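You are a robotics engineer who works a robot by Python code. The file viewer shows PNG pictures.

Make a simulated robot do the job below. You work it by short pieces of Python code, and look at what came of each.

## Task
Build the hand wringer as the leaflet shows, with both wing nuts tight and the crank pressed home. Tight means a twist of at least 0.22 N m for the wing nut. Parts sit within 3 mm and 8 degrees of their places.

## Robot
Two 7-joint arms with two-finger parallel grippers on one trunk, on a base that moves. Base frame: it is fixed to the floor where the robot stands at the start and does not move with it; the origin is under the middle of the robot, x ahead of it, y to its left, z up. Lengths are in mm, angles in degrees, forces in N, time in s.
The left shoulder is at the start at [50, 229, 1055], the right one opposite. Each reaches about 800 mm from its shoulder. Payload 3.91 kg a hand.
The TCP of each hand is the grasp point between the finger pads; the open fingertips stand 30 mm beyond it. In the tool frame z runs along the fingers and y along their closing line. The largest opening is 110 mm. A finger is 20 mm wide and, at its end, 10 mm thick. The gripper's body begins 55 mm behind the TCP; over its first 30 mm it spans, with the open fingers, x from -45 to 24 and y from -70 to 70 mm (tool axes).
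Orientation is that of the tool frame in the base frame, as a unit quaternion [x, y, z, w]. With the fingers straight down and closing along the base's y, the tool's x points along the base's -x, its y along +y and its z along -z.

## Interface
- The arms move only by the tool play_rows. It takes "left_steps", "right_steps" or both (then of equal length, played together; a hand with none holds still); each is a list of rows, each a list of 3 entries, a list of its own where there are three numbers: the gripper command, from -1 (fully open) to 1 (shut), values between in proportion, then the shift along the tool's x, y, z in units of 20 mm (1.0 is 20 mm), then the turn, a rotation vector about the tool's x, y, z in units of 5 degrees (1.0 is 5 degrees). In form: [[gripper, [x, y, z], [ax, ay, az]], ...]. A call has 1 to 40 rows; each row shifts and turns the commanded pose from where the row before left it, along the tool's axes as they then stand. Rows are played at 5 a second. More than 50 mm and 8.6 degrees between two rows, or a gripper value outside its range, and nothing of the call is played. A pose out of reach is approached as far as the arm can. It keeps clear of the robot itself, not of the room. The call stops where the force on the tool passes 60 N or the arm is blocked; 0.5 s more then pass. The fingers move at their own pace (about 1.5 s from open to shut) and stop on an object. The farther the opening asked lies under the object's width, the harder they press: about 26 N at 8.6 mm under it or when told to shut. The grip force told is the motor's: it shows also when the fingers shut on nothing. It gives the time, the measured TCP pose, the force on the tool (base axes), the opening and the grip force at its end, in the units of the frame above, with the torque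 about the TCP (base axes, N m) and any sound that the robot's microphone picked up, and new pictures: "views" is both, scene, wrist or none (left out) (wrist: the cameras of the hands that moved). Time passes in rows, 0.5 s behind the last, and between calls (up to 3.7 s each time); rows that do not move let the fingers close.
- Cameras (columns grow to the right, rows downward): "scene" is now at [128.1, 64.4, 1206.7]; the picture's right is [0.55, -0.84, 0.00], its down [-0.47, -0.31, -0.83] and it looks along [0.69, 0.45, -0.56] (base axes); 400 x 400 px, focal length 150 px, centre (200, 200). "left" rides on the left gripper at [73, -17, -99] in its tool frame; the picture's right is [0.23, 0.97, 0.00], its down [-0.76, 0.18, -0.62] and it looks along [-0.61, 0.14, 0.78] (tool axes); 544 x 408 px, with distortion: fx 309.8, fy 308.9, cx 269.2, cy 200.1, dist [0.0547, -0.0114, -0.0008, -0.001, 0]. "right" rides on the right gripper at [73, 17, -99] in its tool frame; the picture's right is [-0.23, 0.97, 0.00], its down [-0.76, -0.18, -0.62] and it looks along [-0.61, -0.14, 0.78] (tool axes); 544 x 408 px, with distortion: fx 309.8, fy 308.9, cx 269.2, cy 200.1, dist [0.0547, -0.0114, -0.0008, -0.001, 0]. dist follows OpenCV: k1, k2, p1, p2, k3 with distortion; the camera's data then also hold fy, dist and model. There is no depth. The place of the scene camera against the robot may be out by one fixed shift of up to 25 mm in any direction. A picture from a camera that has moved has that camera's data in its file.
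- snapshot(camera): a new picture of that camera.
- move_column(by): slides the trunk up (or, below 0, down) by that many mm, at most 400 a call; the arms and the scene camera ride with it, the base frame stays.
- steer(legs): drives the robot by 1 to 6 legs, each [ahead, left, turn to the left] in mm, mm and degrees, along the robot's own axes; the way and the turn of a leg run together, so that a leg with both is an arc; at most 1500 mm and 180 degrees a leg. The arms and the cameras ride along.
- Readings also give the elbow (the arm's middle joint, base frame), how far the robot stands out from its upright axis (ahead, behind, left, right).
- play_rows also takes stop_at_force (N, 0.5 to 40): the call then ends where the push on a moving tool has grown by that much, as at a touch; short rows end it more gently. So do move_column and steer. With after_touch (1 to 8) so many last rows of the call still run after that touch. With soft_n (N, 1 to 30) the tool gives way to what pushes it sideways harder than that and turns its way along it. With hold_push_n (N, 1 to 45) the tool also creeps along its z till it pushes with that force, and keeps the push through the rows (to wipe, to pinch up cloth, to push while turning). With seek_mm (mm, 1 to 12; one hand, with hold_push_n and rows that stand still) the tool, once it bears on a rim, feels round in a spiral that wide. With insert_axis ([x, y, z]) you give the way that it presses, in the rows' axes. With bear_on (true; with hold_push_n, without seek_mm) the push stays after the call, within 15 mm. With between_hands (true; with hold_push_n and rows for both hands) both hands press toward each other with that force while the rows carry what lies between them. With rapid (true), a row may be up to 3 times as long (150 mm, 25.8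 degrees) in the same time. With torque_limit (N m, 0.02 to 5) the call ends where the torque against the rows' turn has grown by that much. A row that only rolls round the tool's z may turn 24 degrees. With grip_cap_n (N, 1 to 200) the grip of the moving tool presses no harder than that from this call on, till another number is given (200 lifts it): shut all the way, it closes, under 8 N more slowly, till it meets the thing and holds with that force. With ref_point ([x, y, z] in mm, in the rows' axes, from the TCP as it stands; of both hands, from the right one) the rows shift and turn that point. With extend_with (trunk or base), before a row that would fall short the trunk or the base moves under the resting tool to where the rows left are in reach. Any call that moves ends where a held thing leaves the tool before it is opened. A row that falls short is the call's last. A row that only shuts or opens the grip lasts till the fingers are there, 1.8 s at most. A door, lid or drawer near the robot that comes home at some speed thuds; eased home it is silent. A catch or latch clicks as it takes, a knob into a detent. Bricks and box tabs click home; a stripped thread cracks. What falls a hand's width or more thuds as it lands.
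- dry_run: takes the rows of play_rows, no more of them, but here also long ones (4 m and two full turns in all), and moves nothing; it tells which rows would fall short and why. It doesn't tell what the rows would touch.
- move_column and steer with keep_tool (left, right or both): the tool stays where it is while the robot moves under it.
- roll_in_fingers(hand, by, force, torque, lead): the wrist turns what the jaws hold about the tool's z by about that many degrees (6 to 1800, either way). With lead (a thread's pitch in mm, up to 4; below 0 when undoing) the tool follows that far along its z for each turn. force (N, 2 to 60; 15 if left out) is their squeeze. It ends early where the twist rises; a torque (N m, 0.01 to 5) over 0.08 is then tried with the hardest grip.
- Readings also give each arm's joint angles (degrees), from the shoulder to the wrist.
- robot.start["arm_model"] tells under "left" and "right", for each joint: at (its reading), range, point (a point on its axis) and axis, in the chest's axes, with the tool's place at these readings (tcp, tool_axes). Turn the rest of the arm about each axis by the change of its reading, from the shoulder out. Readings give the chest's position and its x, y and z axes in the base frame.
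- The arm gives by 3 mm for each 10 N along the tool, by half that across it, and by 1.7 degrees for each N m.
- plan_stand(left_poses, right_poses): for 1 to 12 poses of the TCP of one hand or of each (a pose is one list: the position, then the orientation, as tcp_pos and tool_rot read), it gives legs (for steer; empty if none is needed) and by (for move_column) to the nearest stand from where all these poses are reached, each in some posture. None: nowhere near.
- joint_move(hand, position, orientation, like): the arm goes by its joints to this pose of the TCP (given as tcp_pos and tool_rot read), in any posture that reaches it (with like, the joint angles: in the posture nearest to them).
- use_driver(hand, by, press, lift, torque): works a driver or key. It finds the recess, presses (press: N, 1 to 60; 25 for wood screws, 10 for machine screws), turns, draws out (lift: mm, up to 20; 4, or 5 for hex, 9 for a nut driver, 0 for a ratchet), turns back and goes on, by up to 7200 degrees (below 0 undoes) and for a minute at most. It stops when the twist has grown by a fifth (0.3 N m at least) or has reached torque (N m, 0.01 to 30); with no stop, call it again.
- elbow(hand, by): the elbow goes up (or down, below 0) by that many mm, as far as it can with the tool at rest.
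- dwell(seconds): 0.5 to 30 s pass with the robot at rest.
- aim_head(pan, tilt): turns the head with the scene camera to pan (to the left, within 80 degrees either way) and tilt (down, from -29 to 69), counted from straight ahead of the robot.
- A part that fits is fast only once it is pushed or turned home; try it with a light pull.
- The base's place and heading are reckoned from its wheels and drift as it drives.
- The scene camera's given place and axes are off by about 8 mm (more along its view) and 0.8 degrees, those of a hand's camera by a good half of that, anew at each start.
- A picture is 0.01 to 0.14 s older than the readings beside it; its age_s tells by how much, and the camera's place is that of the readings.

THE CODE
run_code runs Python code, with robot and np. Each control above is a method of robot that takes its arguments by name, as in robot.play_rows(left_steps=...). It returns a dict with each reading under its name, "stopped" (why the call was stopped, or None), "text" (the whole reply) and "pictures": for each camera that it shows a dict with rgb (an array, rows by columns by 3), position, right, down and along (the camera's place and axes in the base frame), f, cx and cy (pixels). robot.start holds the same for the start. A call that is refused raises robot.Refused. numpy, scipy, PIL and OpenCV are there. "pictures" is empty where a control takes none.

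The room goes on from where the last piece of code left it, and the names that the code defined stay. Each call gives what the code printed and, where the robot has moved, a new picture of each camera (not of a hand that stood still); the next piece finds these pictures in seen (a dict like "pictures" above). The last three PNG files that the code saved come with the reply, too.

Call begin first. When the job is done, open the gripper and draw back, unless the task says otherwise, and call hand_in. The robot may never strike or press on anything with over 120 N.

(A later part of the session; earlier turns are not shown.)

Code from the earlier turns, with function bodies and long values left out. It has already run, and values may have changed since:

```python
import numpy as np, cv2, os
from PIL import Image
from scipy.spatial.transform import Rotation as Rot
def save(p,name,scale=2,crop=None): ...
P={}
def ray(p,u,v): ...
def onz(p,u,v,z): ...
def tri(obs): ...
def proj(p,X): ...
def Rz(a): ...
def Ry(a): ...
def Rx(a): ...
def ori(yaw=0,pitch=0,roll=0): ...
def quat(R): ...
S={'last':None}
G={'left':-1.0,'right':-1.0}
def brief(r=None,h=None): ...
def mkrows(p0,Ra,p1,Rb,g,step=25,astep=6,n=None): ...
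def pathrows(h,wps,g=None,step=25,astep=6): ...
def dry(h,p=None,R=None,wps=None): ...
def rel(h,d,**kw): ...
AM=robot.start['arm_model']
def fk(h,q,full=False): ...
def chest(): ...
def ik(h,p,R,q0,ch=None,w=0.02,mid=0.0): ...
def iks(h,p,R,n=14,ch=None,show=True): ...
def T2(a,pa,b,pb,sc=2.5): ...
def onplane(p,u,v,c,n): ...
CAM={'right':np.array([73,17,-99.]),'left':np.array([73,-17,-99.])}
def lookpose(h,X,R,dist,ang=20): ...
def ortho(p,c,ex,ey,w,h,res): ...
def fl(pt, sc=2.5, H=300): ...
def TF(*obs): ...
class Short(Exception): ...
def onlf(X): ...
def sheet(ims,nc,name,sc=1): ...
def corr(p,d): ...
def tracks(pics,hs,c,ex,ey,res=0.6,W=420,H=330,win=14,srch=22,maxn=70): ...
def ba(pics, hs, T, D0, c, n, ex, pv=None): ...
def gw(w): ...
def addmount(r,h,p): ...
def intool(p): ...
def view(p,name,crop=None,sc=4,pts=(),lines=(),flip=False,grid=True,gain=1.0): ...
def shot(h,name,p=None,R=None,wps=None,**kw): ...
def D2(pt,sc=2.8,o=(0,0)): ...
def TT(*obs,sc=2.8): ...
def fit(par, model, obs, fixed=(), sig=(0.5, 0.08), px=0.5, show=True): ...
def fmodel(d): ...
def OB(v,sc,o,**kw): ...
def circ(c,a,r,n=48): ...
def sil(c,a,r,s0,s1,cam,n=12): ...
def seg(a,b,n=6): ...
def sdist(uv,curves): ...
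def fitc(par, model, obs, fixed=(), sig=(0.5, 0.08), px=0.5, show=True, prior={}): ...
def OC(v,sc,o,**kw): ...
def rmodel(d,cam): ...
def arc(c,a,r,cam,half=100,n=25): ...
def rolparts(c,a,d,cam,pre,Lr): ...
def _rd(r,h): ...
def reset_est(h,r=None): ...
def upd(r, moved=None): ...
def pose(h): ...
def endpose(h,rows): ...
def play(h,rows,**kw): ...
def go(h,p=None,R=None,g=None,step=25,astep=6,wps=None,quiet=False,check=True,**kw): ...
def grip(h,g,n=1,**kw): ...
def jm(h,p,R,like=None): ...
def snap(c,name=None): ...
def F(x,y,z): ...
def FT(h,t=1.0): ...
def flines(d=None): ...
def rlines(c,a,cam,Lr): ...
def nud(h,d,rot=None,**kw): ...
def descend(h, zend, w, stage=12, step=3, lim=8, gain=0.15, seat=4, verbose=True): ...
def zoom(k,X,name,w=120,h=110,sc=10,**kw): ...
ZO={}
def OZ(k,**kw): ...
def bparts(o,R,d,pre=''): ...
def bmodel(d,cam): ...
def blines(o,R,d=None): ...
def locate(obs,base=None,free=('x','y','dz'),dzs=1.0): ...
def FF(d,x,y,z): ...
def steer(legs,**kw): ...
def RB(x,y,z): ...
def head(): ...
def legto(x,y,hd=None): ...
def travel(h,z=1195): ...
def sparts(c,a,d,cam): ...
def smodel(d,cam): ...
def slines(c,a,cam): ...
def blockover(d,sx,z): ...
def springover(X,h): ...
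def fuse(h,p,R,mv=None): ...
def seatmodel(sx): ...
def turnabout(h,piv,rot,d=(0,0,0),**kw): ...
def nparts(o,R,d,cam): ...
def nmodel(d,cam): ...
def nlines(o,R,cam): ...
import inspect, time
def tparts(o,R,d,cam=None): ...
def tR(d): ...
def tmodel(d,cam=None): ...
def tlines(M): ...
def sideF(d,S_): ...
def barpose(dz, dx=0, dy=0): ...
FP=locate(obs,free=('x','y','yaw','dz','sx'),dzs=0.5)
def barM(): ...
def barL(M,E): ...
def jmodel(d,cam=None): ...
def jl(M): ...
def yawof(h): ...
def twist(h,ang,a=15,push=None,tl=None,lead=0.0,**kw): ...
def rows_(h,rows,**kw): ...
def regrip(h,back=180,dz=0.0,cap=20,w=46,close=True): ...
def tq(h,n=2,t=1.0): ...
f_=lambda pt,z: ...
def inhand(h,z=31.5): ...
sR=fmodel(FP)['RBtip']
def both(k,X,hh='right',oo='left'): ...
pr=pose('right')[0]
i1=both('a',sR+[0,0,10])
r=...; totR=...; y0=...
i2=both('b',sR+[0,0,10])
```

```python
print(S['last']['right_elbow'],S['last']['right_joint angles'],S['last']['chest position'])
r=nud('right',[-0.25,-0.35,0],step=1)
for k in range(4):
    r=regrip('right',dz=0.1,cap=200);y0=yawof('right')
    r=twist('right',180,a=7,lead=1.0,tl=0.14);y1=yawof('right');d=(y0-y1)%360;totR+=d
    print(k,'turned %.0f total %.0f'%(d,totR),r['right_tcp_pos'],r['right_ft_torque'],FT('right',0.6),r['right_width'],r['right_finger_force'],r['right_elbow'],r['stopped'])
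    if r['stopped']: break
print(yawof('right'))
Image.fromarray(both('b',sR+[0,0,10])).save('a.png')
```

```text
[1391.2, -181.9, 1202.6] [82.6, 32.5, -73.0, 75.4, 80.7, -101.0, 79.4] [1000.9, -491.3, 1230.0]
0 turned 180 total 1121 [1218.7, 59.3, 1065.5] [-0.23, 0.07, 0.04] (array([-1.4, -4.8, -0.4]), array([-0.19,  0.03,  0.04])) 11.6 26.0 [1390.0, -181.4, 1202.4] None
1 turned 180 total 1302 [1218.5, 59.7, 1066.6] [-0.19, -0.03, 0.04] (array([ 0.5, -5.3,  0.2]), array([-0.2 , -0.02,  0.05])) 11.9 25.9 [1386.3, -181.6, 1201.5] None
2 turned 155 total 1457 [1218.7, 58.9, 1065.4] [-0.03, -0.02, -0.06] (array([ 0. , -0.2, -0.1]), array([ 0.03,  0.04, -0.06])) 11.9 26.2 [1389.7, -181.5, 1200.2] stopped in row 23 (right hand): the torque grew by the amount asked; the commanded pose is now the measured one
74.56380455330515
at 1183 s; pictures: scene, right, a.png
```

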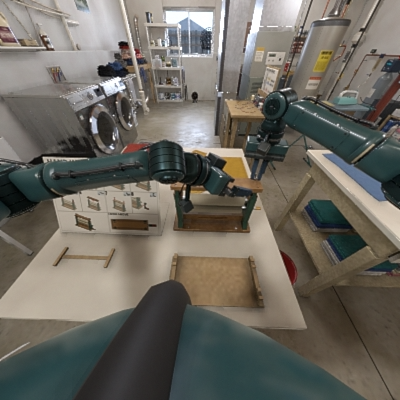

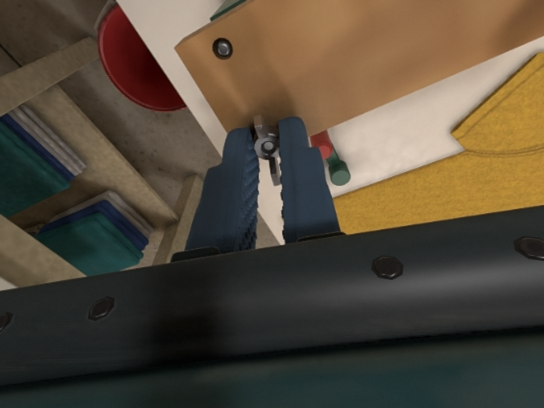

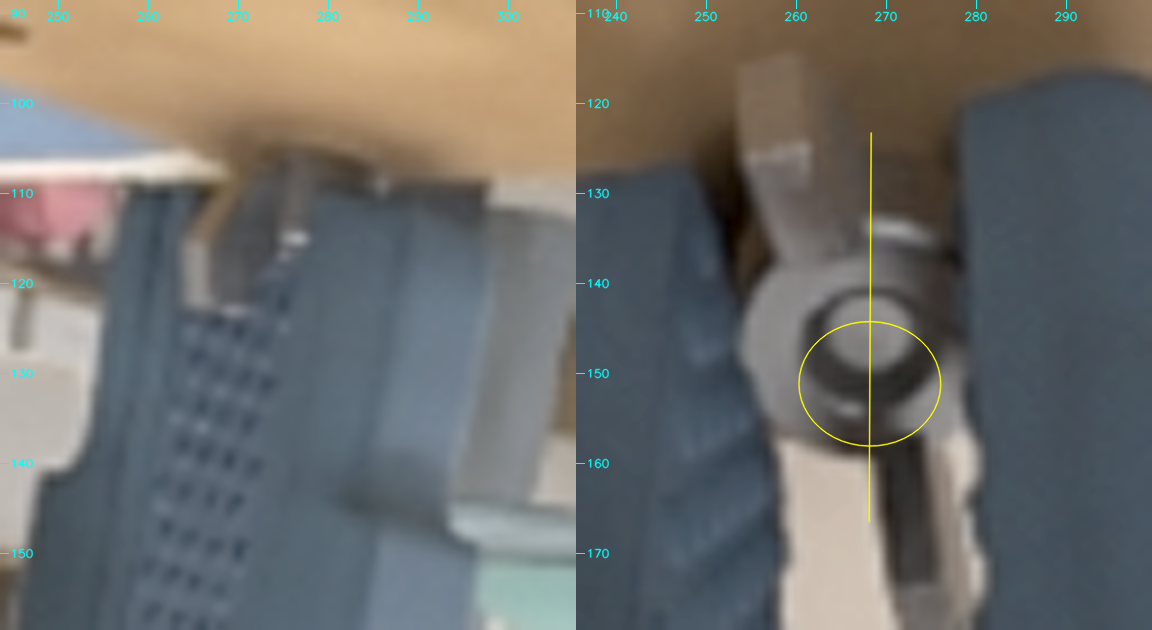

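```python
r=regrip('right',back=178,dz=-2.0,cap=200);r=rows_('right',[[1.0,[0,0,0],[0,0,0]]]*2);y00=yawof('right');print(y00,r['right_width'],r['right_finger_force'],r['right_tcp_pos'],FT('right',0.6))
ims=[]
for k,a in enumerate([30,30,25,20,15,12,12,10,8,8]):
    r=twist('right',a,a=2.5,tl=0.40);t0=r['right_ft_torque'];f,t=tq('right',1,0.6);print(k,'turn %.1f'%((y00-yawof('right'))%360),t0,f,t.round(3),r['right_width'],r['right_finger_force'],r['stopped'],[l for l in r['text'].split('\n') if 'sound' in l.lower() or 'hear' in l.lower()])
    p=snap('right','le');P['t']=intool(p);ims.append(zoom('t',np.array([0,0,24.]),None,w=44,h=86,sc=5,gain=1.4,lines=[np.array([[-20,0,16],[20,0,16.]])]))
    if abs(t0[2])>0.37 or abs(t[2])>0.25 or r['stopped']: break
Image.fromarray(np.hstack(ims[-5:])).save('a.png')
```

```text
-107.2467407425601 12.0 26.1 [1220.1, 60.7, 1064.3] (array([ 2.7, -0.4,  0.1]), array([-0.05, -0.11,  0.08]))
0 turn 29.9 [0.07, 0.01, 0.14] [-1.3 -0.3 -0.2] [0.02 0.01 0.05] 12.4 25.8 None []
1 turn 59.8 [0.02, 0.03, 0.19] [ 0.3 -0.3 -0.3] [0.03 0.   0.1 ] 12.7 26.2 None []
2 turn 84.6 [-0.09, 0.0, 0.16] [-0.1 -0.3  0.7] [ 0.01 -0.01  0.1 ] 12.7 26.4 None []
3 turn 104.7 [0.01, -0.06, 0.19] [ 0.1 -0.9  0.8] [ 0.05 -0.07  0.15] 12.8 26.3 None []
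4 turn 119.5 [-0.03, -0.02, 0.31] [2.9 0.2 0.3] [ 0.05 -0.02  0.17] 12.8 26.1 None []
5 turn 131.5 [0.01, 0.0, 0.37] [3.4 0.  1.3] [0.04 0.02 0.21] 12.7 25.9 None []
6 turn 143.2 [-0.05, 0.06, 0.42] [ 0.4  0.  -0.9] [0.01 0.01 0.2 ] 12.7 26.2 None []
at 1210 s; pictures: scene, right, a.png
```

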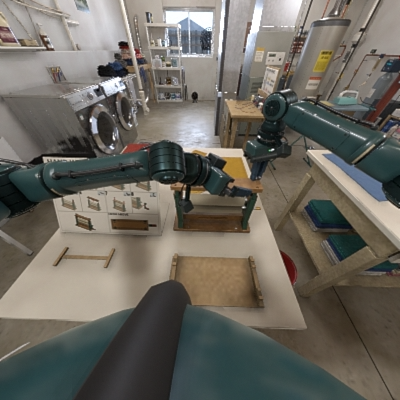

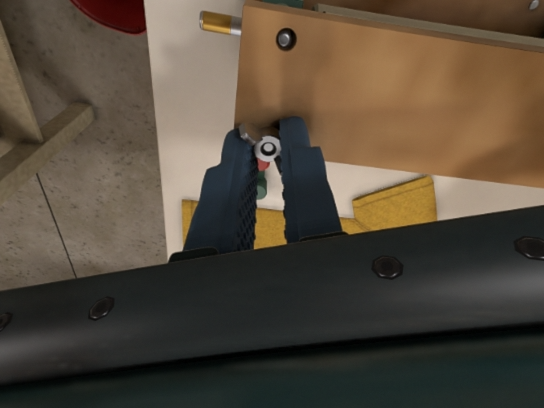

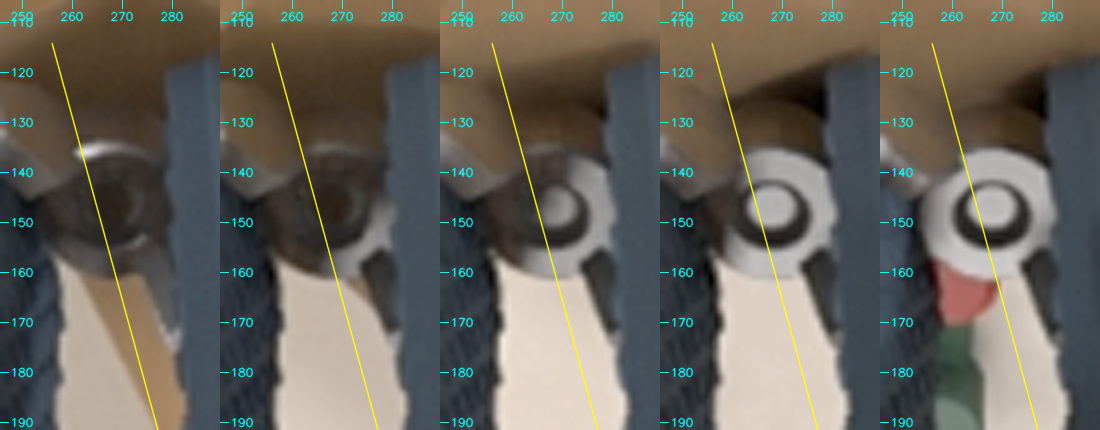

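```python
for k in range(2):
    r=twist('right',6,a=1.5,tl=0.34);t0=r['right_ft_torque'];f,t=tq('right',1,0.6);print(k,'turn %.1f'%((y00-yawof('right'))%360),t0,f,t.round(3),r['right_width'],r['stopped'],[l for l in r['text'].split('\n') if 'sound' in l.lower() or 'hear' in l.lower()])
    if abs(t[2])>0.255 or r['stopped']: break
r=rows_('right',[[gw(46),[0,0,0],[0,0,0]]]*2);print(r['right_width'])
r=nud('right',[0,0,50],step=8);brief(r,'right')
p=snap('left','oe');zoom('oe',sR+[0,0,-10],'b',w=140,h=130,sc=7,gain=1.3)
```

```text
0 turn 149.1 [0.01, -0.03, 0.36] [ 0.7 -1.6  0.2] [-0.02  0.05  0.2 ] 12.7 None []
1 turn 155.6 [0.13, -0.06, 0.4] [1.  2.4 0. ] [0.05 0.01 0.23] 12.7 None []
45.9
right p [1217.9, 58.8, 1111.4] z [0.003, -0.005, -1.0] y [-0.994, -0.113, -0.003] F [-0.9, 0.1, -0.2] T [0.03, 0.04, -0.01] w 45.9 g 0.0 q [87.3, 31.4, -72.1, 73.5, 82.9, -105.4, 32.6]
  > right joints allow a turn about the tool's z of: [140.0, -200.0]
at 1217 s; pictures: scene, right, b.png
```

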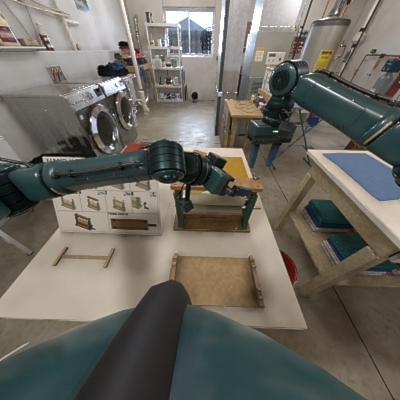

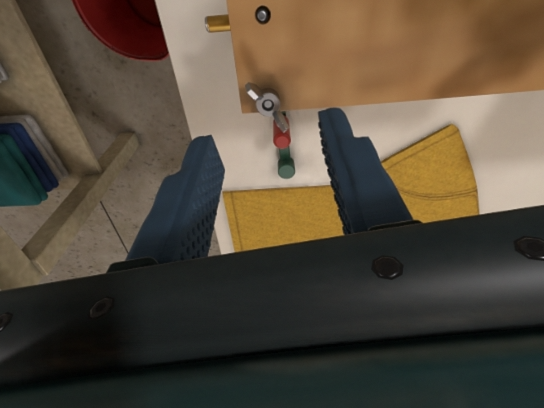

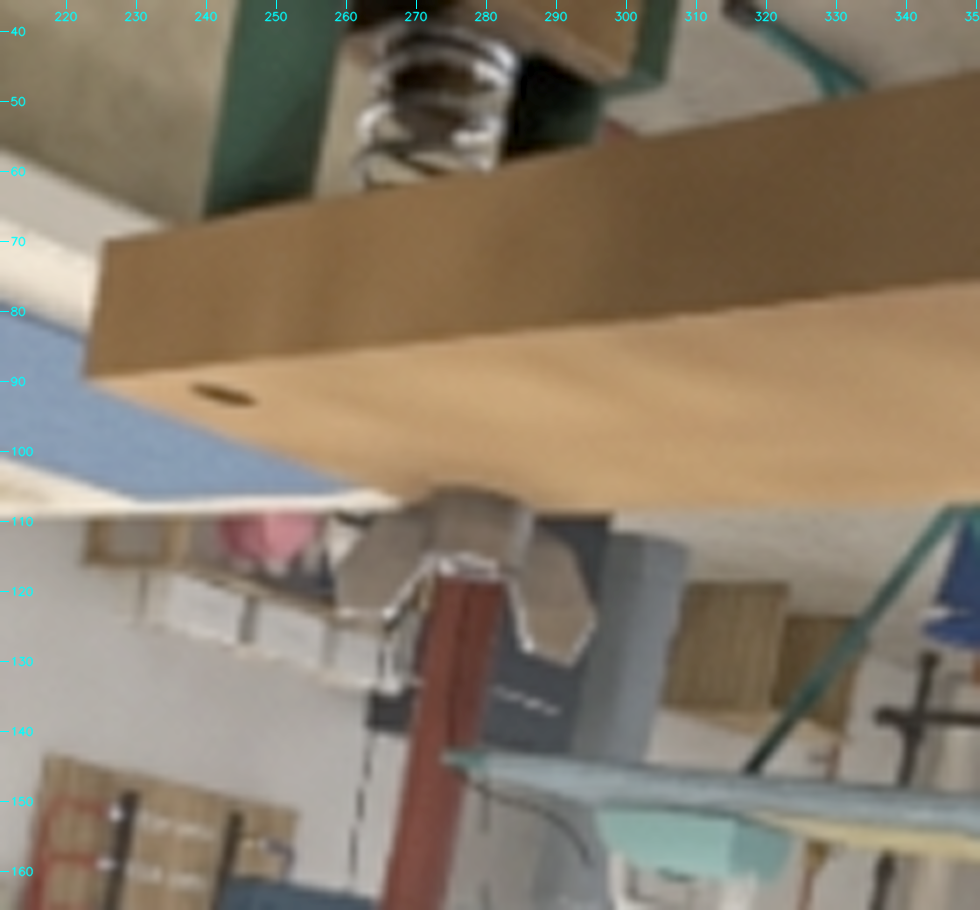

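```python
G['right']=-1
r=go('left',wps=[(np.array([980,-80,1150.]),ori(40,40)),(np.array([860,-20,1130.]),ori(10,50))],quiet=True)
R2=ori(FP['yaw'],60);X=F(-134.7,0,990)
p2=lookpose('left',X,R2,235,ang=22);print(p2,p2+R2@CAM['left'])
p=shot('left','k1',p2,R2);brief(None,'left')
zoom('k1',X,'a',w=150,h=170,sc=6,gain=1.3)
R=ori(100,22);XC=np.array([1212,215,825.])
pc_=lookpose('right',XC,R,290,ang=20);print(pc_)
p=shot('right','c1',wps=[(np.array([1330,60,1110.]),ori(100,15)),(lookpose('right',XC,ori(120,22),290,ang=20),ori(120,22))]);brief(None,'right');print(S['last']['right_elbow'])
zoom('c1',XC,'b',w=170,h=170,sc=6,gain=1.3)
```

```text
[ 839.39   43.82 1035.44] [ 716.53   32.11 1021.72]
left p [837.9, 42.7, 1041.8] z [0.875, -0.027, -0.484] y [0.046, 0.999, 0.027] F [-0.1, -3.9, 11.5] T [0.66, -0.27, -0.05] w 109.0 g 0.1 q [60.2, 48.0, -58.7, 77.5, 127.1, -71.5, -76.9]
[1209.57  125.35  974.5 ]
right p [1249.1, 132.4, 980.3] z [-0.234, 0.299, -0.925] y [-0.855, -0.517, 0.05] F [17.9, 5.7, 11.0] T [-1.04, 1.45, 0.97] w 107.0 g 0.1 q [70.9, 35.5, -68.8, 66.1, 76.9, -70.8, -6.0]
[1402.4, -202.0, 1150.2]
at 1225 s; pictures: scene, right, left, a.png, b.png
```

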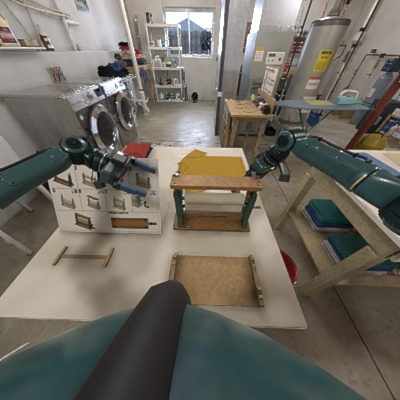

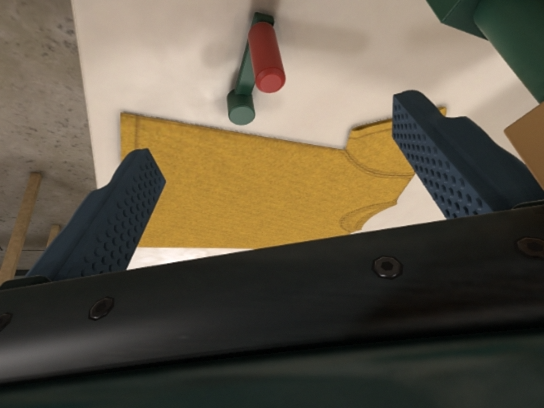

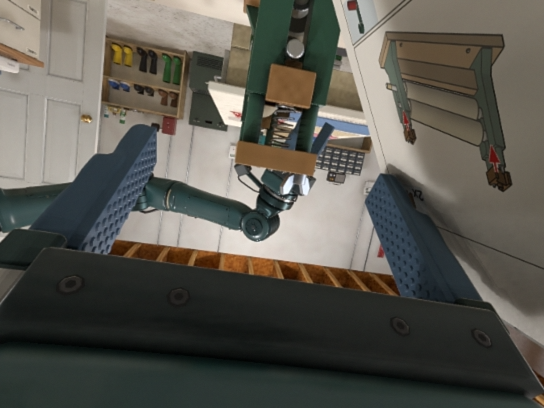

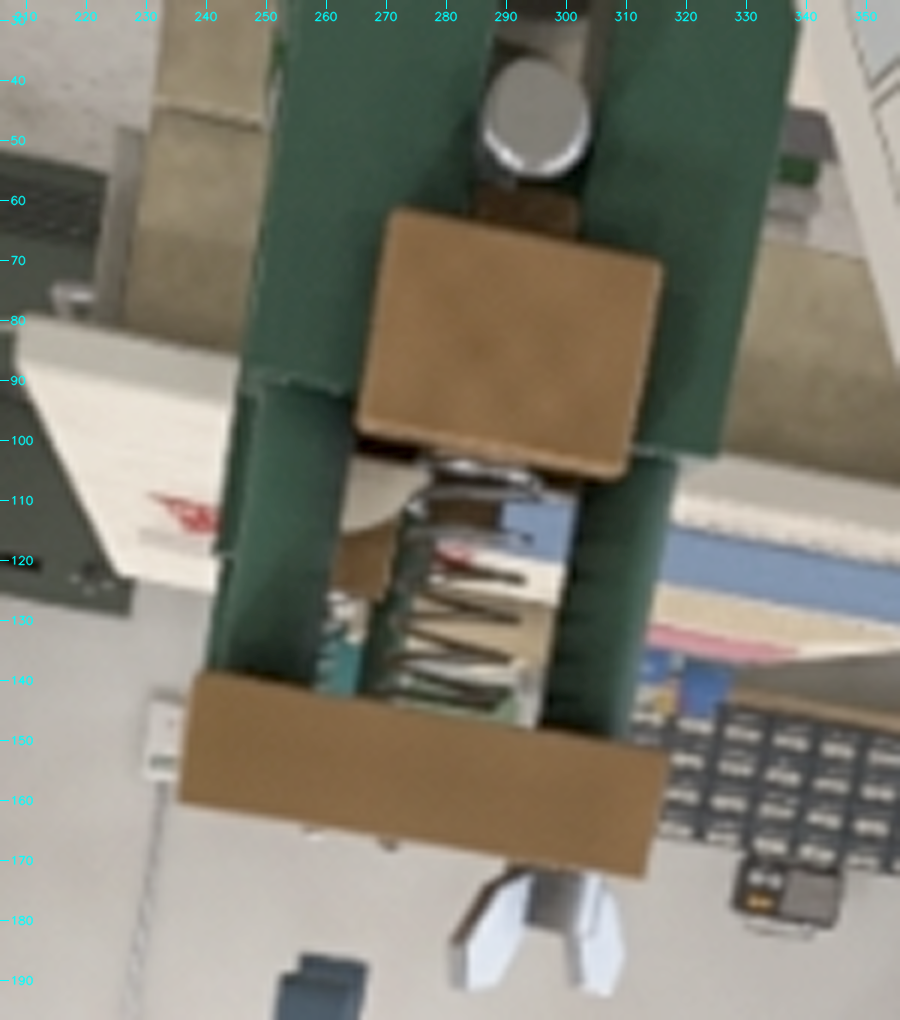

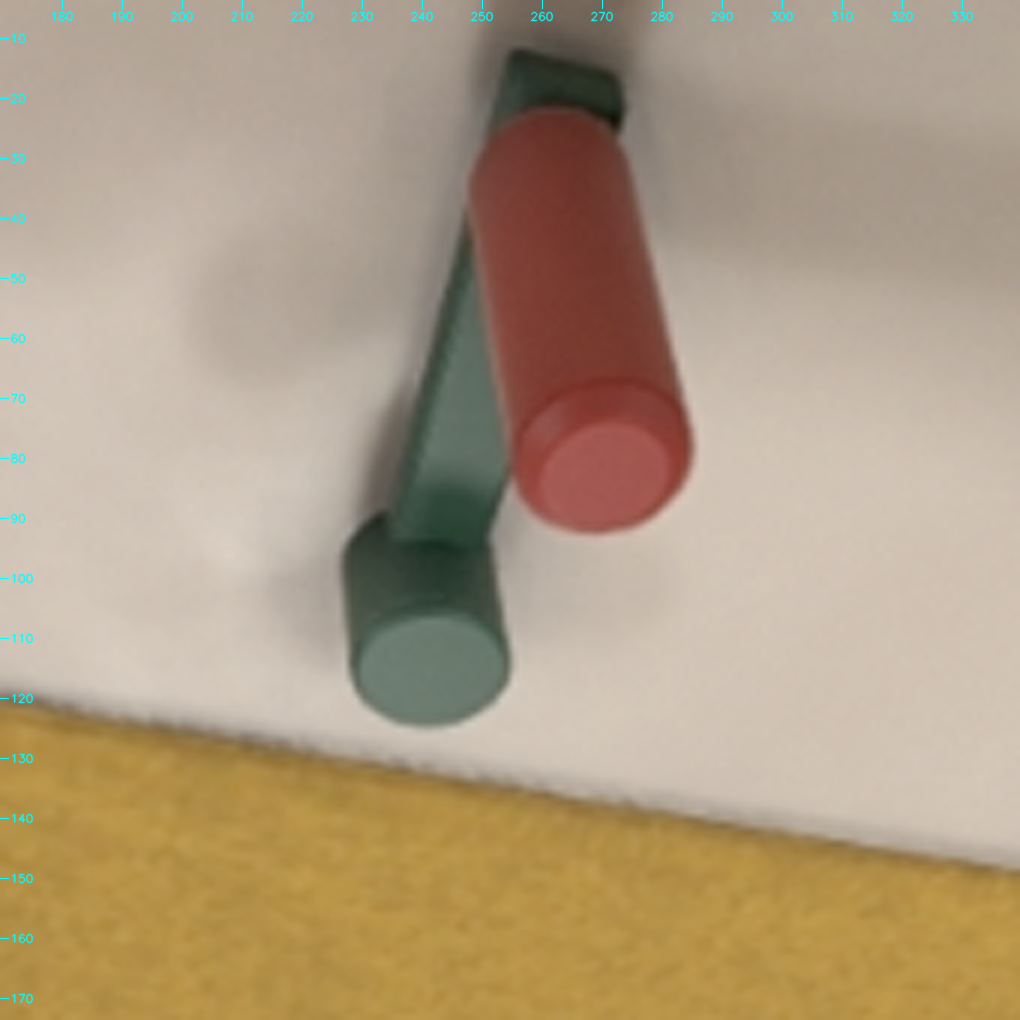

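```python
r=nud('right',[36,8,22],step=6);brief(r,'right')
r=nud('left',[0,-22,45],step=6);brief(r,'left')
r=rel('right',[40,-20,90],step=15)
r=go('left',[880,-90,1160],ori(70,25),quiet=True)
p=snap('scene','s2');view(p,'a',(20,130,300,290),4)
view(P['c1'],'b',sc=2)
```

```text
right p [1273.6, 137.5, 996.8] z [-0.187, 0.321, -0.929] y [-0.865, -0.502, 0.001] F [0.5, -0.4, -0.6] T [-0.01, 0.01, 0.01] w 110.3 g 0.1 q [72.5, 37.4, -68.5, 66.0, 75.6, -72.3, -6.7]
  > right joints allow a turn about the tool's z of: [180.0, -160.0]
left p [838.9, 20.5, 1082.9] z [0.865, -0.034, -0.5] y [0.039, 0.999, -0.0] F [0.4, 0.2, -0.1] T [0.03, 0.0, -0.02] w 110.1 g 0.0 q [61.7, 51.8, -57.4, 85.3, 126.8, -71.4, -68.9]
  > left joints allow a turn about the tool's z of: [110.0, -260.0]
right p [1314.2, 118.1, 1088.1] z [-0.186, 0.318, -0.93] y [-0.866, -0.501, 0.002] F [0.9, 0.7, 0.2] T [0.0, 0.0, 0.0] w 110.3 g 0.1 q [80.2, 43.8, -64.3, 71.2, 79.8, -83.9, -7.7]
  > right joints allow a turn about the tool's z of: [180.0, -160.0]
at 1236 s; pictures: scene, right, left, a.png, b.png
```

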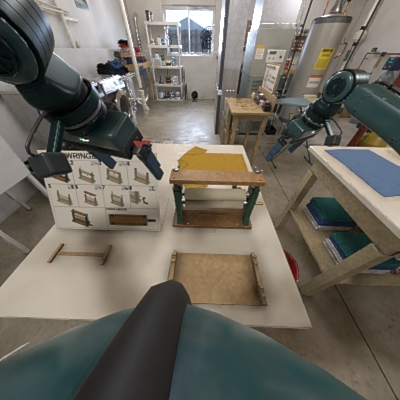

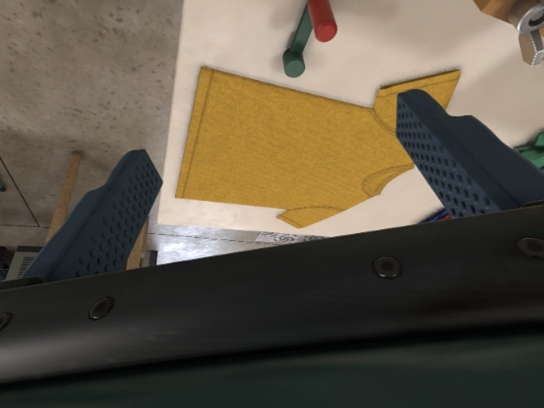

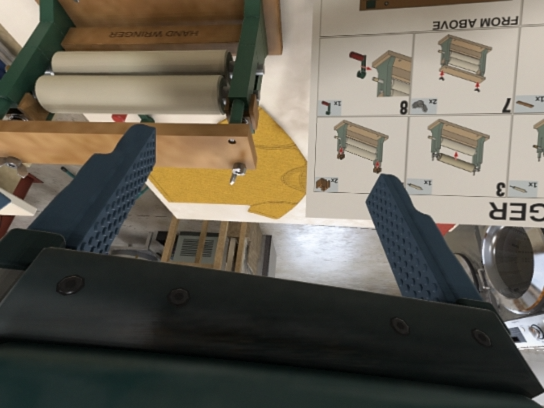

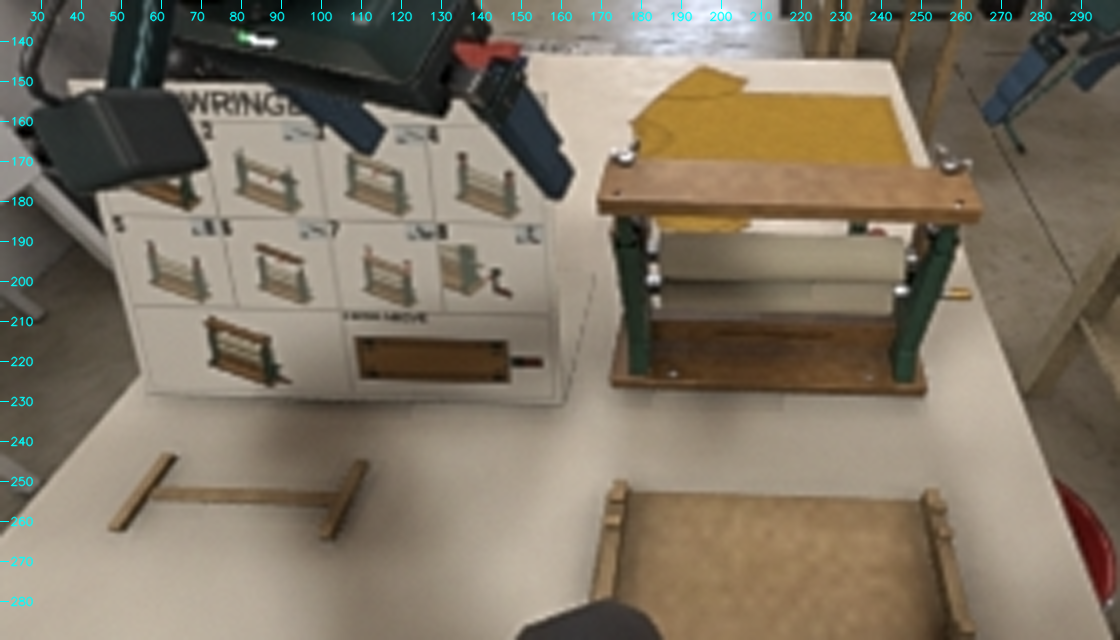

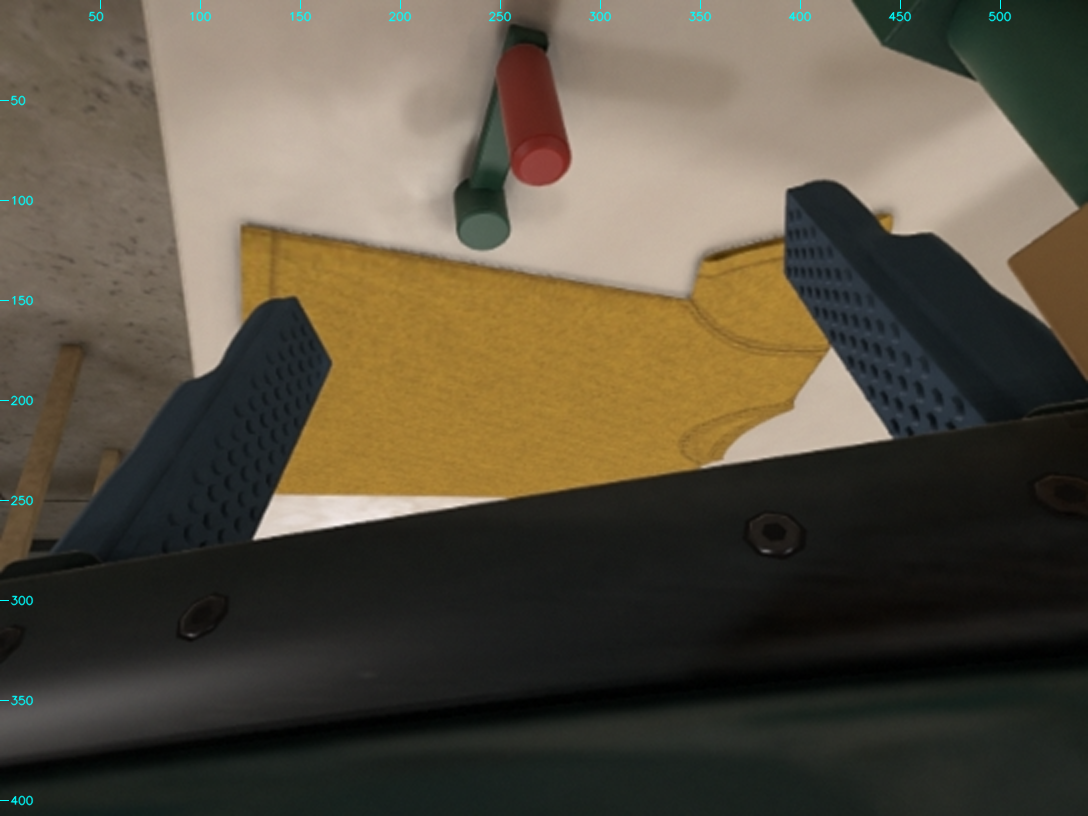

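```python
def boxpts(x,y,z,st=9):
    g=[np.linspace(a,b,max(2,int(abs(b-a)/st)+1)) for a,b in(x,y,z)];Q=np.stack(np.meshgrid(*g,indexing='ij'),-1)
    m=np.ones(Q.shape[:3],bool);m[1:-1,1:-1,1:-1]=False;return Q[m]
def handpts(h,w):
    L=[]
    for s in(1,-1):
        L+=[boxpts((-10,10),(s*w/2,s*(w/2+11)),(0,30),7),boxpts((-11,11),(s*w/2,s*(w/2+18)),(-55,0),7)]
    cy=CAM[h][1]
    L+=[boxpts((-45,26),(-75,75),(-85,-50)),boxpts((-52,52),(-72,72),(-165,-85),13),boxpts((-55,55),(-55,55),(-310,-165),18),boxpts((45,112),(cy-35,cy+35),(-140,-72),11)]
    return np.vstack(L)
def obstacles():
    # in frame coordinates: name,(lo),(hi)
    O=[('bar',(-153,-30,1014),(153,30,1031)),('nutL',(-153,2,1030),(-117,39,1049)),('nutR',(117,2,1030),(153,39,1049)),('upL',(-152,-30,800),(-118,30,1014)),('upR',(118,-30,800),(152,30,1014)),('footL',(-146,-50,800),(-123,50,890)),('footR',(123,-50,800),(146,50,890)),('rollers',(-125,-24,880),(125,24,972)),('base',(-159,-50,790),(159,50,821)),('shaft',(140,-6,898),(188,6,912)),('table',(-690,-350,760),(262,740,800)),('cradle',(-160,-300,800),(160,-145,835))]
    for i in range(10):
        O.append(('leaflet',(-665,-90+16*i,800),(-210,230,800+27*(i+1))))
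    return O+XO
XO=[]
def clear(h,p,R,w=None,skip=(),extra=None):
    w=(1-G[h])*55 if w is None else w
    X=handpts(h,w)
    if extra is not None: X=np.vstack([X,extra])
    Y=((X@R.T+p)-[FP['x'],FP['y'],FP['dz']])@Rz(FP['yaw']);best=(1e9,None,None)
    for n,lo,hi in obstacles():
        if n in skip: continue
        d=np.maximum(np.maximum(np.array(lo)-Y,Y-np.array(hi)),0);d=np.linalg.norm(d,axis=1);i=d.argmin()
        if d[i]<best[0]: best=(round(float(d[i]),1),n,X[i].round().tolist())
    return best
def pathclear(h,wps,w=None,skip=(),extra=None):
    p0,R0_=pose(h);best=(1e9,)
    for p1,R1 in wps:
        p1=p0 if p1 is None else np.array(p1,float);R1=R0_ if R1 is None else R1
        rv=Rot.from_matrix(R1@R0_.T).as_rotvec();n=int(max(np.linalg.norm(p1-p0)/15,np.degrees(np.linalg.norm(rv))/4,1))+1
        for t in np.linspace(0,1,n+1)[1:]:
            c=clear(h,p0+(p1-p0)*t,Rot.from_rotvec(rv*t).as_matrix()@R0_,w,skip,extra)
            if c[0]<best[0]: best=c
        p0,R0_=p1,R1
    return best
def sgo(h,p=None,R=None,wps=None,margin=15,skip=(),extra=None,w=None,**kw):
    wps=wps or [(p,R)];c=pathclear(h,wps,w,skip,extra)
    if c[0]<margin: raise Exception('too close %s'%(c,))
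    kw.setdefault('quiet',True);r=go(h,wps=wps,**kw);f=np.array(r[h+'_force'])
    if np.linalg.norm(f)>6: print('FORCE',f)
    return r
def sshot(h,name,p=None,R=None,wps=None,**kw):
    sgo(h,p,R,wps,**kw);upd(robot.dwell(seconds=0.5));return snap(h,name)
print(clear('right',lookpose('right',XC,ori(120,22),290,ang=20),ori(120,22)),clear('left',p2,R2))
old=seen.get('right');
p=sshot('right','nr2',wps=[(np.array([1290,70,1135.]),ori(105,5)),(np.array([1217.9,58.8,1111.4]),ori(96.5,0))])
view(p,'a',(200,0,340,150),6)
f_=lambda u,v,z:onz(p,u,v,z)
print(pose('right')[0])
```

```text
(0.0, 'bar', [11.0, 73.0, -55.0]) (0.0, 'leaflet', [101.0, 18.0, -72.0])
[1218.62   57.82 1112.04]
at 1239 s; pictures: scene, right, a.png
```

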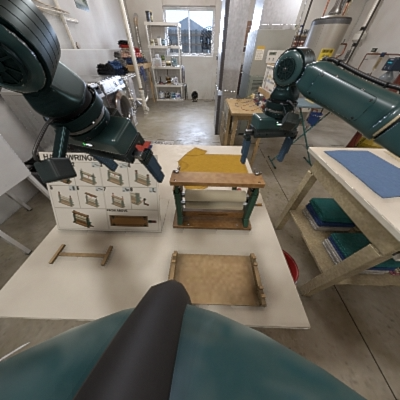

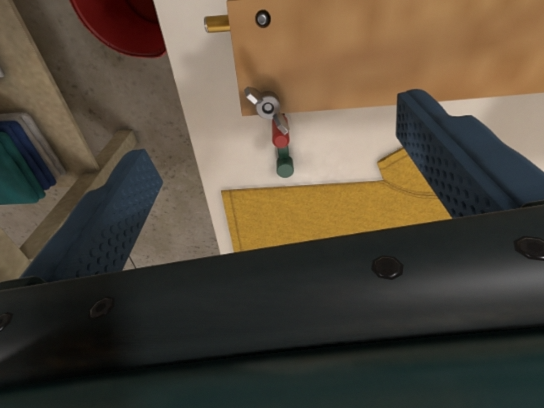

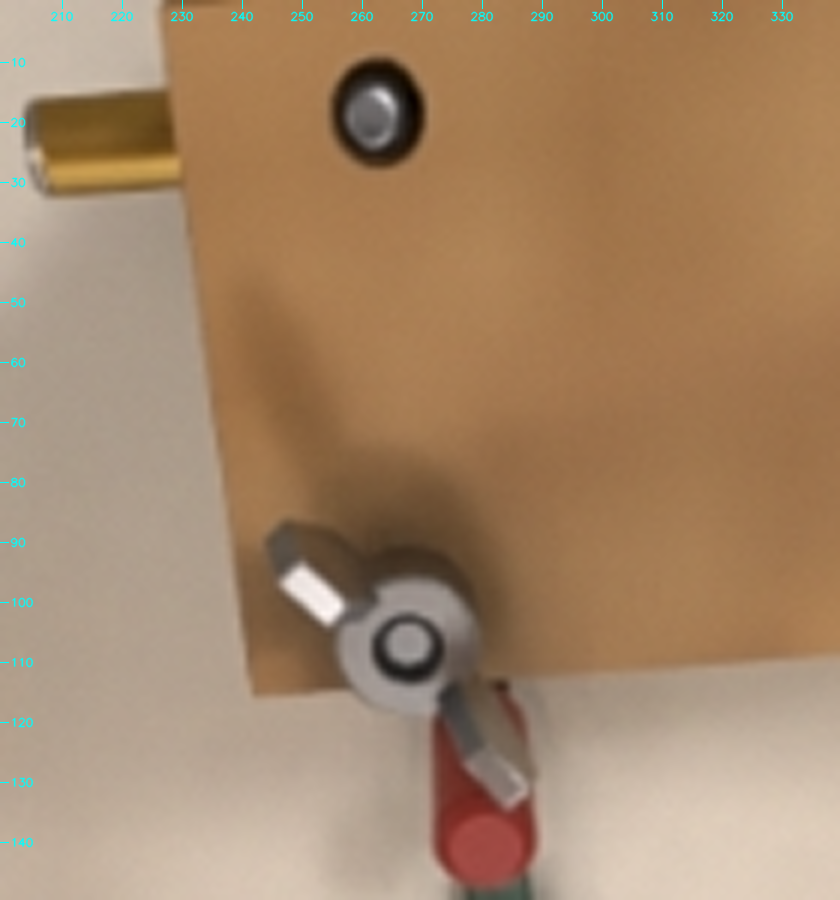

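```python
w1=onz(p,*D2((281,535),6,(200,0)),1043);w2=onz(p,*D2((518,797),6,(200,0)),1045);print('wing yaw',np.degrees(np.arctan2(*(w2-w1)[[1,0]])))
hub=tri([(P['c1'],*D2((433,667),*ZO['c1'])),(P['h1'],*D2((566,743),*ZO['h1']))]) if False else None
def tri2(L):
    A=np.zeros((3,3));b=np.zeros(3)
    for q,uv in L:
        o,d=ray(q,*uv);d=d/np.linalg.norm(d);M=np.eye(3)-np.outer(d,d);A+=M;b+=M@o
    return np.linalg.solve(A,b)
hub=tri2([(P['c1'],D2((433,667),*ZO['c1'])),(P['h1'],D2((566,743),*ZO['h1'])),(P['f1'],D2((98,352),3.5,(0,0)))])
han=tri2([(P['c1'],D2((604,469),*ZO['c1'])),(P['h1'],D2((553,597),*ZO['h1'])),(P['f1'],D2((222,342),3.5,(0,0)))])
print(hub,han,np.linalg.norm((hub-han)[:2]))
print(AM['right']['range'],AM['left']['range'])
```

```text
wing yaw 125.23706741536807
[1217.12  244.    827.06] [1217.87  174.44  865.43] 69.56813392049344
[[-66.0, 170.0], [-23.0, 147.0], [-147.0, 147.0], [2.0, 144.0], [-164.0, 164.0], [-115.0, 115.0], [-172.0, 172.0]] [[-66.0, 170.0], [-23.0, 147.0], [-147.0, 147.0], [2.0, 144.0], [-164.0, 164.0], [-115.0, 115.0], [-172.0, 172.0]]
at 1239 s; pictures: none, as the robot has not moved
```

```python
def CH(x,y,hd,z): return (np.array([x,y,z],float),Rz(hd))
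RA=ori(-89.4,0);pA=np.array([1217,244,833.]);RBp=ori(FP['yaw'],-90)
pB=F(199,0,905);pB0=F(245,0,905)
def rel_rot(R0_,R1,t): return Rot.from_rotvec(Rot.from_matrix(R1@R0_.T).as_rotvec()*t).as_matrix()@R0_
path=[(pA,RA),(pA+[0,0,60],RA),(np.array([1300,220,940.]),RA),(np.array([1380,120,950.]),rel_rot(RA,RBp,0.5)),(pB0+[30,0,10],RBp),(pB0,RBp),(pB,RBp)]
def follow(h,path,q,ch,n=3):
    out=[];p0,R0_=path[0]
    for p1,R1 in path[1:]:
        for t in np.linspace(0,1,n+1)[1:]:
            q,e,m=ik(h,p0+(p1-p0)*t,rel_rot(R0_,R1,t),q,ch,w=0.02,mid=1.0);out.append((q,e,m))
        p0,R0_=p1,R1
    return out
t0=time.time()
for h,stands in(('right',[(1480,-380,135),(1480,-330,135),(1420,-420,120),(1330,-470,100),(1520,-330,150)]),('left',[(1500,-380,90),(1530,-330,100),(1540,-300,110)])):
  for st in stands:
    for z in(1100,):
        ch=CH(*st,z);A=iks(h,pA,RA,n=6,ch=ch,show=False);B=iks(h,pB,RBp,n=6,ch=ch,show=False)
        print(h,st,z,'A',[(o[0].round().astype(int).tolist(),round(o[2])) for o in A[:2]],'B',[(o[0].round().astype(int).tolist(),round(o[2])) for o in B[:2]])
print(time.time()-t0)
```

```text
right (1480, -380, 135) 1100 A [([82, 24, -89, 43, 87, -83, -116], 32), ([82, 23, -89, 43, -93, 83, 64], 32)] B [([-7, 45, -17, 125, -98, 11, -41], 19), ([0, 56, -29, 125, -49, -2, -84], 19)]
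right (1480, -330, 135) 1100 A [([85, 29, -96, 60, -90, 80, 76], 35), ([83, 29, -93, 60, 88, -82, -104], 33)] B [([11, 62, -49, 132, -62, -17, -73], 12), ([34, 67, -76, 132, -69, -28, -60], 12)]
right (1420, -420, 120) 1100 A [] B [([13, 46, -32, 113, -62, 20, -72], 31), ([19, 51, -41, 113, -43, 15, -86], 31)]
right (1330, -470, 100) 1100 A [] B [([33, 32, -40, 90, -54, 44, -80], 54), ([41, 38, -54, 90, -37, 38, -90], 54)]
right (1520, -330, 150) 1100 A [([82, 48, -91, 71, 87, -81, -97], 34), ([80, 48, -88, 71, -95, 83, 83], 32)] B [([-27, 15, 7, 136, -112, 28, -47], 8), ([-11, 70, -32, 136, -68, -30, -65], 8)]
left (1500, -380, 90) 1100 A [([84, 27, -94, 43, -89, 81, 17], 34), ([69, -11, 49, 43, -49, -97, 159], 12)] B [([15, -15, -22, 91, 74, 108, 68], 7), ([15, -15, -22, 91, -106, -109, -112], 6)]
left (1530, -330, 100) 1100 A [([84, 21, -95, 47, -89, 81, 17], 34), ([83, 21, -92, 47, 88, -82, -163], 9)] B [([10, -15, -31, 96, -105, -106, -113], 8), ([10, -15, -31, 96, 75, 106, 67], 8)]
left (1540, -300, 110) 1100 A [([84, 8, -95, 40, -89, 82, 12], 31), ([63, -15, 9, 40, -15, -102, 166], 6)] B [([9, -15, -40, 95, -103, -106, -113], 8), ([9, -16, -39, 95, 77, 105, 67], 7)]
32.701223850250244
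at 1239 s; pictures: none, as the robot has not moved
```

```python
for st in[(1001,-491,88),(1100,-520,88),(1200,-520,88),(1300,-490,100),(1400,-450,110),(1440,-420,120)]:
    for z in(1050,1200):
        ch=CH(*st,z);out=[]
        for pp in(pB,pB0+[40,0,0]):
            q,e,m=ik('right',pp,RBp,[45,35,-55,85,125,-45,100],ch,w=0.005,mid=1.0);out.append((q.round().astype(int).tolist(),round(e,1),round(m),(ch[1]@fk('right',q,True)[2][3]+ch[0]).round().tolist()))
        print(st,z,out[0],out[1][1:3])
for st in[(1480,-380,135),(1460,-390,125),(1500,-370,135),(1470,-370,120)]:
    for z in(1050,1100,1150):
        ch=CH(*st,z);q,e,m=ik('right',pA,RA,[82,24,-89,43,87,-83,-116],ch,w=0.005,mid=1.0);print(st,z,q.round(),round(e,1),round(m),(ch[1]@fk('right',q,True)[2][3]+ch[0]).round())
```

```text
(1001, -491, 88) 1050 ([44, 38, -21, 58, 132, -95, 97], np.float64(0.0), 20, [1422.0, -268.0, 884.0]) (np.float64(0.0), 6)
(1001, -491, 88) 1200 ([52, 25, -28, 15, 123, -107, 65], np.float64(0.1), 8, [1362.0, -218.0, 1038.0]) (np.float64(25.6), 4)
(1100, -520, 88) 1050 ([46, 28, -23, 61, 125, -85, 100], np.float64(0.0), 30, [1475.0, -271.0, 869.0]) (np.float64(0.0), 19)
(1100, -520, 88) 1200 ([48, 18, -27, 27, 122, -94, 72], np.float64(0.0), 21, [1426.0, -249.0, 1014.0]) (np.float64(10.7), 6)
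(1200, -520, 88) 1050 ([45, 20, -28, 68, 120, -74, 104], np.float64(0.0), 41, [1535.0, -262.0, 853.0]) (np.float64(0.0), 32)
(1200, -520, 88) 1200 ([43, 12, -28, 40, 119, -82, 77], np.float64(0.0), 33, [1492.0, -261.0, 987.0]) (np.float64(0.0), 23)
(1300, -490, 100) 1050 ([33, 30, -28, 91, 118, -53, 112], np.float64(0.0), 46, [1634.0, -215.0, 830.0]) (np.float64(0.0), 40)
(1300, -490, 100) 1200 ([25, 20, -25, 70, 119, -63, 86], np.float64(0.0), 43, [1589.0, -247.0, 940.0]) (np.float64(0.0), 43)
(1400, -450, 110) 1050 ([31, 38, -39, 105, 113, -30, 119], np.float64(0.0), 39, [1721.0, -128.0, 843.0]) (np.float64(0.0), 34)
(1400, -450, 110) 1200 ([17, 25, -31, 85, 122, -42, 87], np.float64(0.0), 42, [1678.0, -190.0, 932.0]) (np.float64(0.0), 37)
(1440, -420, 120) 1050 ([32, 53, -48, 117, 117, -9, 122], np.float64(0.0), 27, [1764.0, -43.0, 889.0]) (np.float64(0.0), 21)
(1440, -420, 120) 1200 ([6, 28, -25, 96, 119, -33, 89], np.float64(0.0), 45, [1711.0, -153.0, 926.0]) (np.float64(0.0), 39)
(1480, -380, 135) 1050 [  88.   25.  -93.   45.   91.  -86. -115.] 0.0 29 [1481.  101. 1041.]
(1480, -380, 135) 1100 [  82.   24.  -90.   43.   88.  -83. -116.] 0.0 32 [1476.   97. 1062.]
(1480, -380, 135) 1150 [  77.   21.  -87.   37.   84.  -79. -119.] 0.0 35 [1466.   86. 1083.]
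(1460, -390, 125) 1050 [  87.   -2.  -84.    9.   83.  -88. -135.] 1.0 7 [1417.   18. 1036.]
(1460, -390, 125) 1100 [  82.   -2.  -85.    8.   84.  -82. -136.] 3.8 6 [1417.   15. 1061.]
(1460, -390, 125) 1150 [  78.   -2.  -88.    8.   85.  -76. -136.] 9.4 6 [1420.   12. 1086.]
(1500, -370, 135) 1050 [  88.   21.  -92.   41.   91.  -87. -115.] 0.0 28 [1481.  102. 1040.]
(1500, -370, 135) 1100 [  82.   19.  -90.   38.   87.  -83. -116.] 0.0 32 [1476.   96. 1060.]
(1500, -370, 135) 1150 [  77.   16.  -87.   32.   84.  -79. -120.] 0.0 30 [1464.   83. 1082.]
(1470, -370, 120) 1050 [  87.   -9.  -89.    8.   88.  -85. -134.] 9.2 6 [1432.   15. 1036.]
(1470, -370, 120) 1100 [  82.   -9.  -87.    8.   85.  -80. -134.] 12.0 6 [1433.   13. 1061.]
(1470, -370, 120) 1150 [  78.   -9.  -88.    8.   84.  -74. -134.] 17.6 6 [1436.   10. 1086.]
at 1239 s; pictures: none, as the robot has not moved
```

```python
r=sgo('right',RB(400,-250,1195),ori(head(),0));r=sgo('left',RB(400,250,1195),ori(head(),0))
r=upd(robot.elbow(hand='right',by=80),'all');r=upd(robot.elbow(hand='left',by=60),'all');brief(r);print(r['stands out'],r['left_elbow'],r['right_elbow'])
r=steer([legto(1000,-670)]);r=steer([legto(1500,-670)])
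r=upd(robot.aim_head(pan=0,tilt=52));p=snap('scene','s3');view(p,'a',sc=2.6)
```

```text
left p [763.2, -81.0, 1194.4] z [-0.001, -0.001, -1.0] y [-1.0, 0.028, 0.001] F [0.0, -0.2, 0.2] T [0.05, -0.01, 0.02] w 110.1 g 0.0 q [133.0, 53.8, -111.9, 107.6, 117.4, -96.1, 50.7]
right p [1264.5, -97.7, 1193.4] z [0.003, -0.003, -1.0] y [-1.0, 0.031, -0.003] F [-1.1, 0.5, -0.5] T [0.0, 0.0, -0.01] w 110.3 g 0.1 q [139.7, 52.0, -120.3, 108.1, 120.4, -92.3, 48.6]
[451.0, 295.0, 538.0, 535.0] [543.2, -275.6, 1345.5] [1472.9, -316.4, 1363.8]
base [999.2, -667.8, 87.9] chest [998.5, -668.1, 1213.2] None
base [1499.5, -670.1, 87.2] chest [1499.6, -670.4, 1214.3] None
at 1253 s; pictures: scene, right, left, a.png
```

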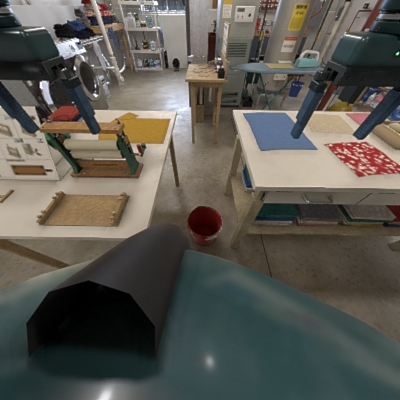

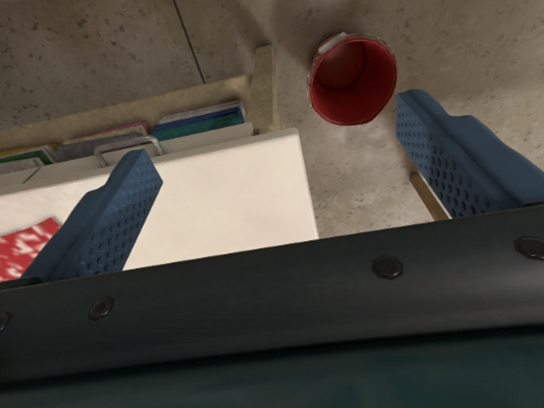

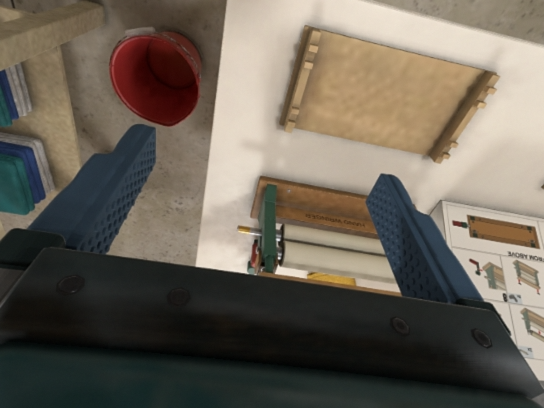

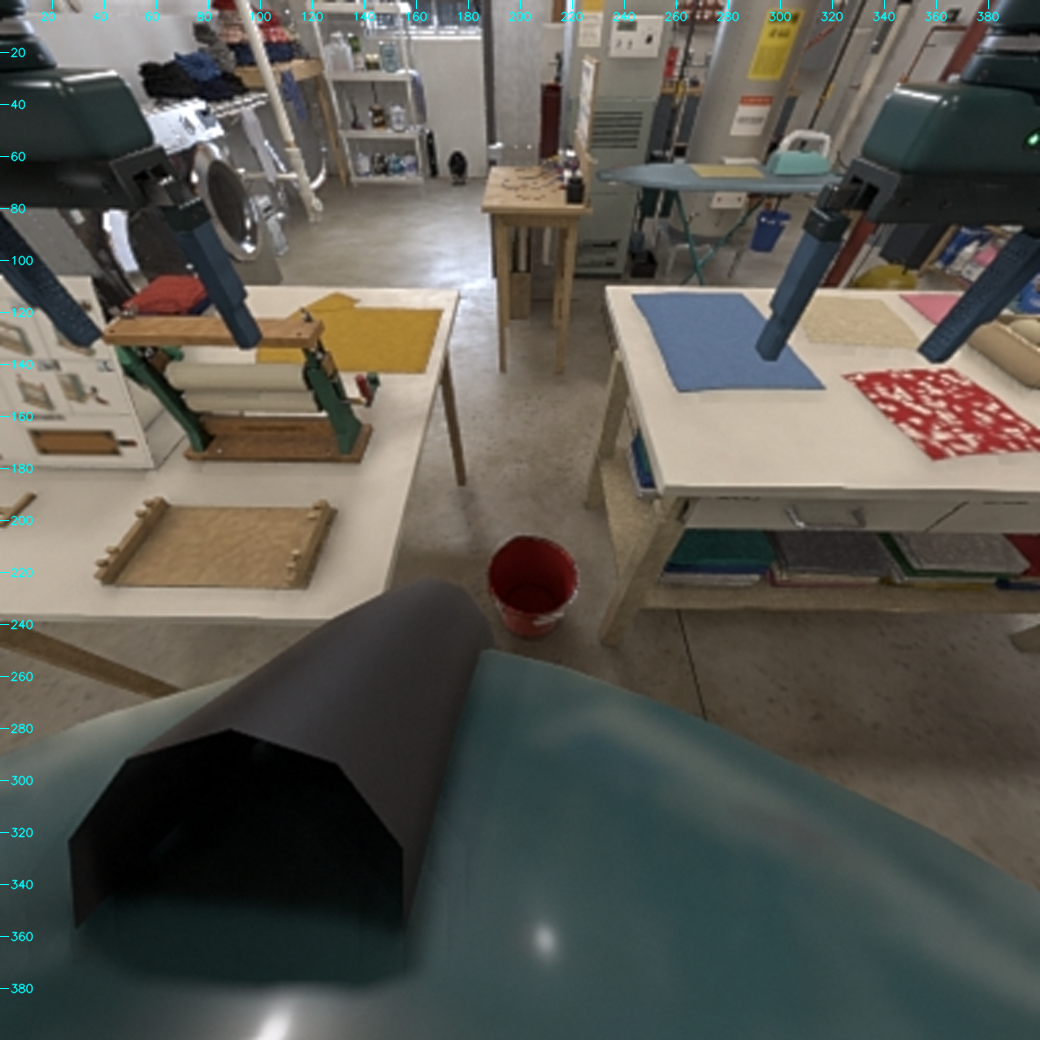

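```python
pr1=snap('right','w0');pl1=snap('left','w00')
r=go('right',wps=[(RB(400,-250,1195),ori(head()+85,0)),(RB(420,-200,1195),ori(head()+165,-10))],quiet=True,astep=8);upd(robot.dwell(seconds=0.5));p=snap('right','w1');view(p,'a',sc=2,gain=1.3)
r=go('left',wps=[(RB(400,250,1195),ori(head()-70,0)),(RB(400,250,1195),ori(head()-140,-10))],quiet=True,astep=8);upd(robot.dwell(seconds=0.5));p=snap('left','w2');view(p,'b',sc=2,gain=1.3)
```

```text
at 1263 s; pictures: scene, right, left, a.png, b.png
```

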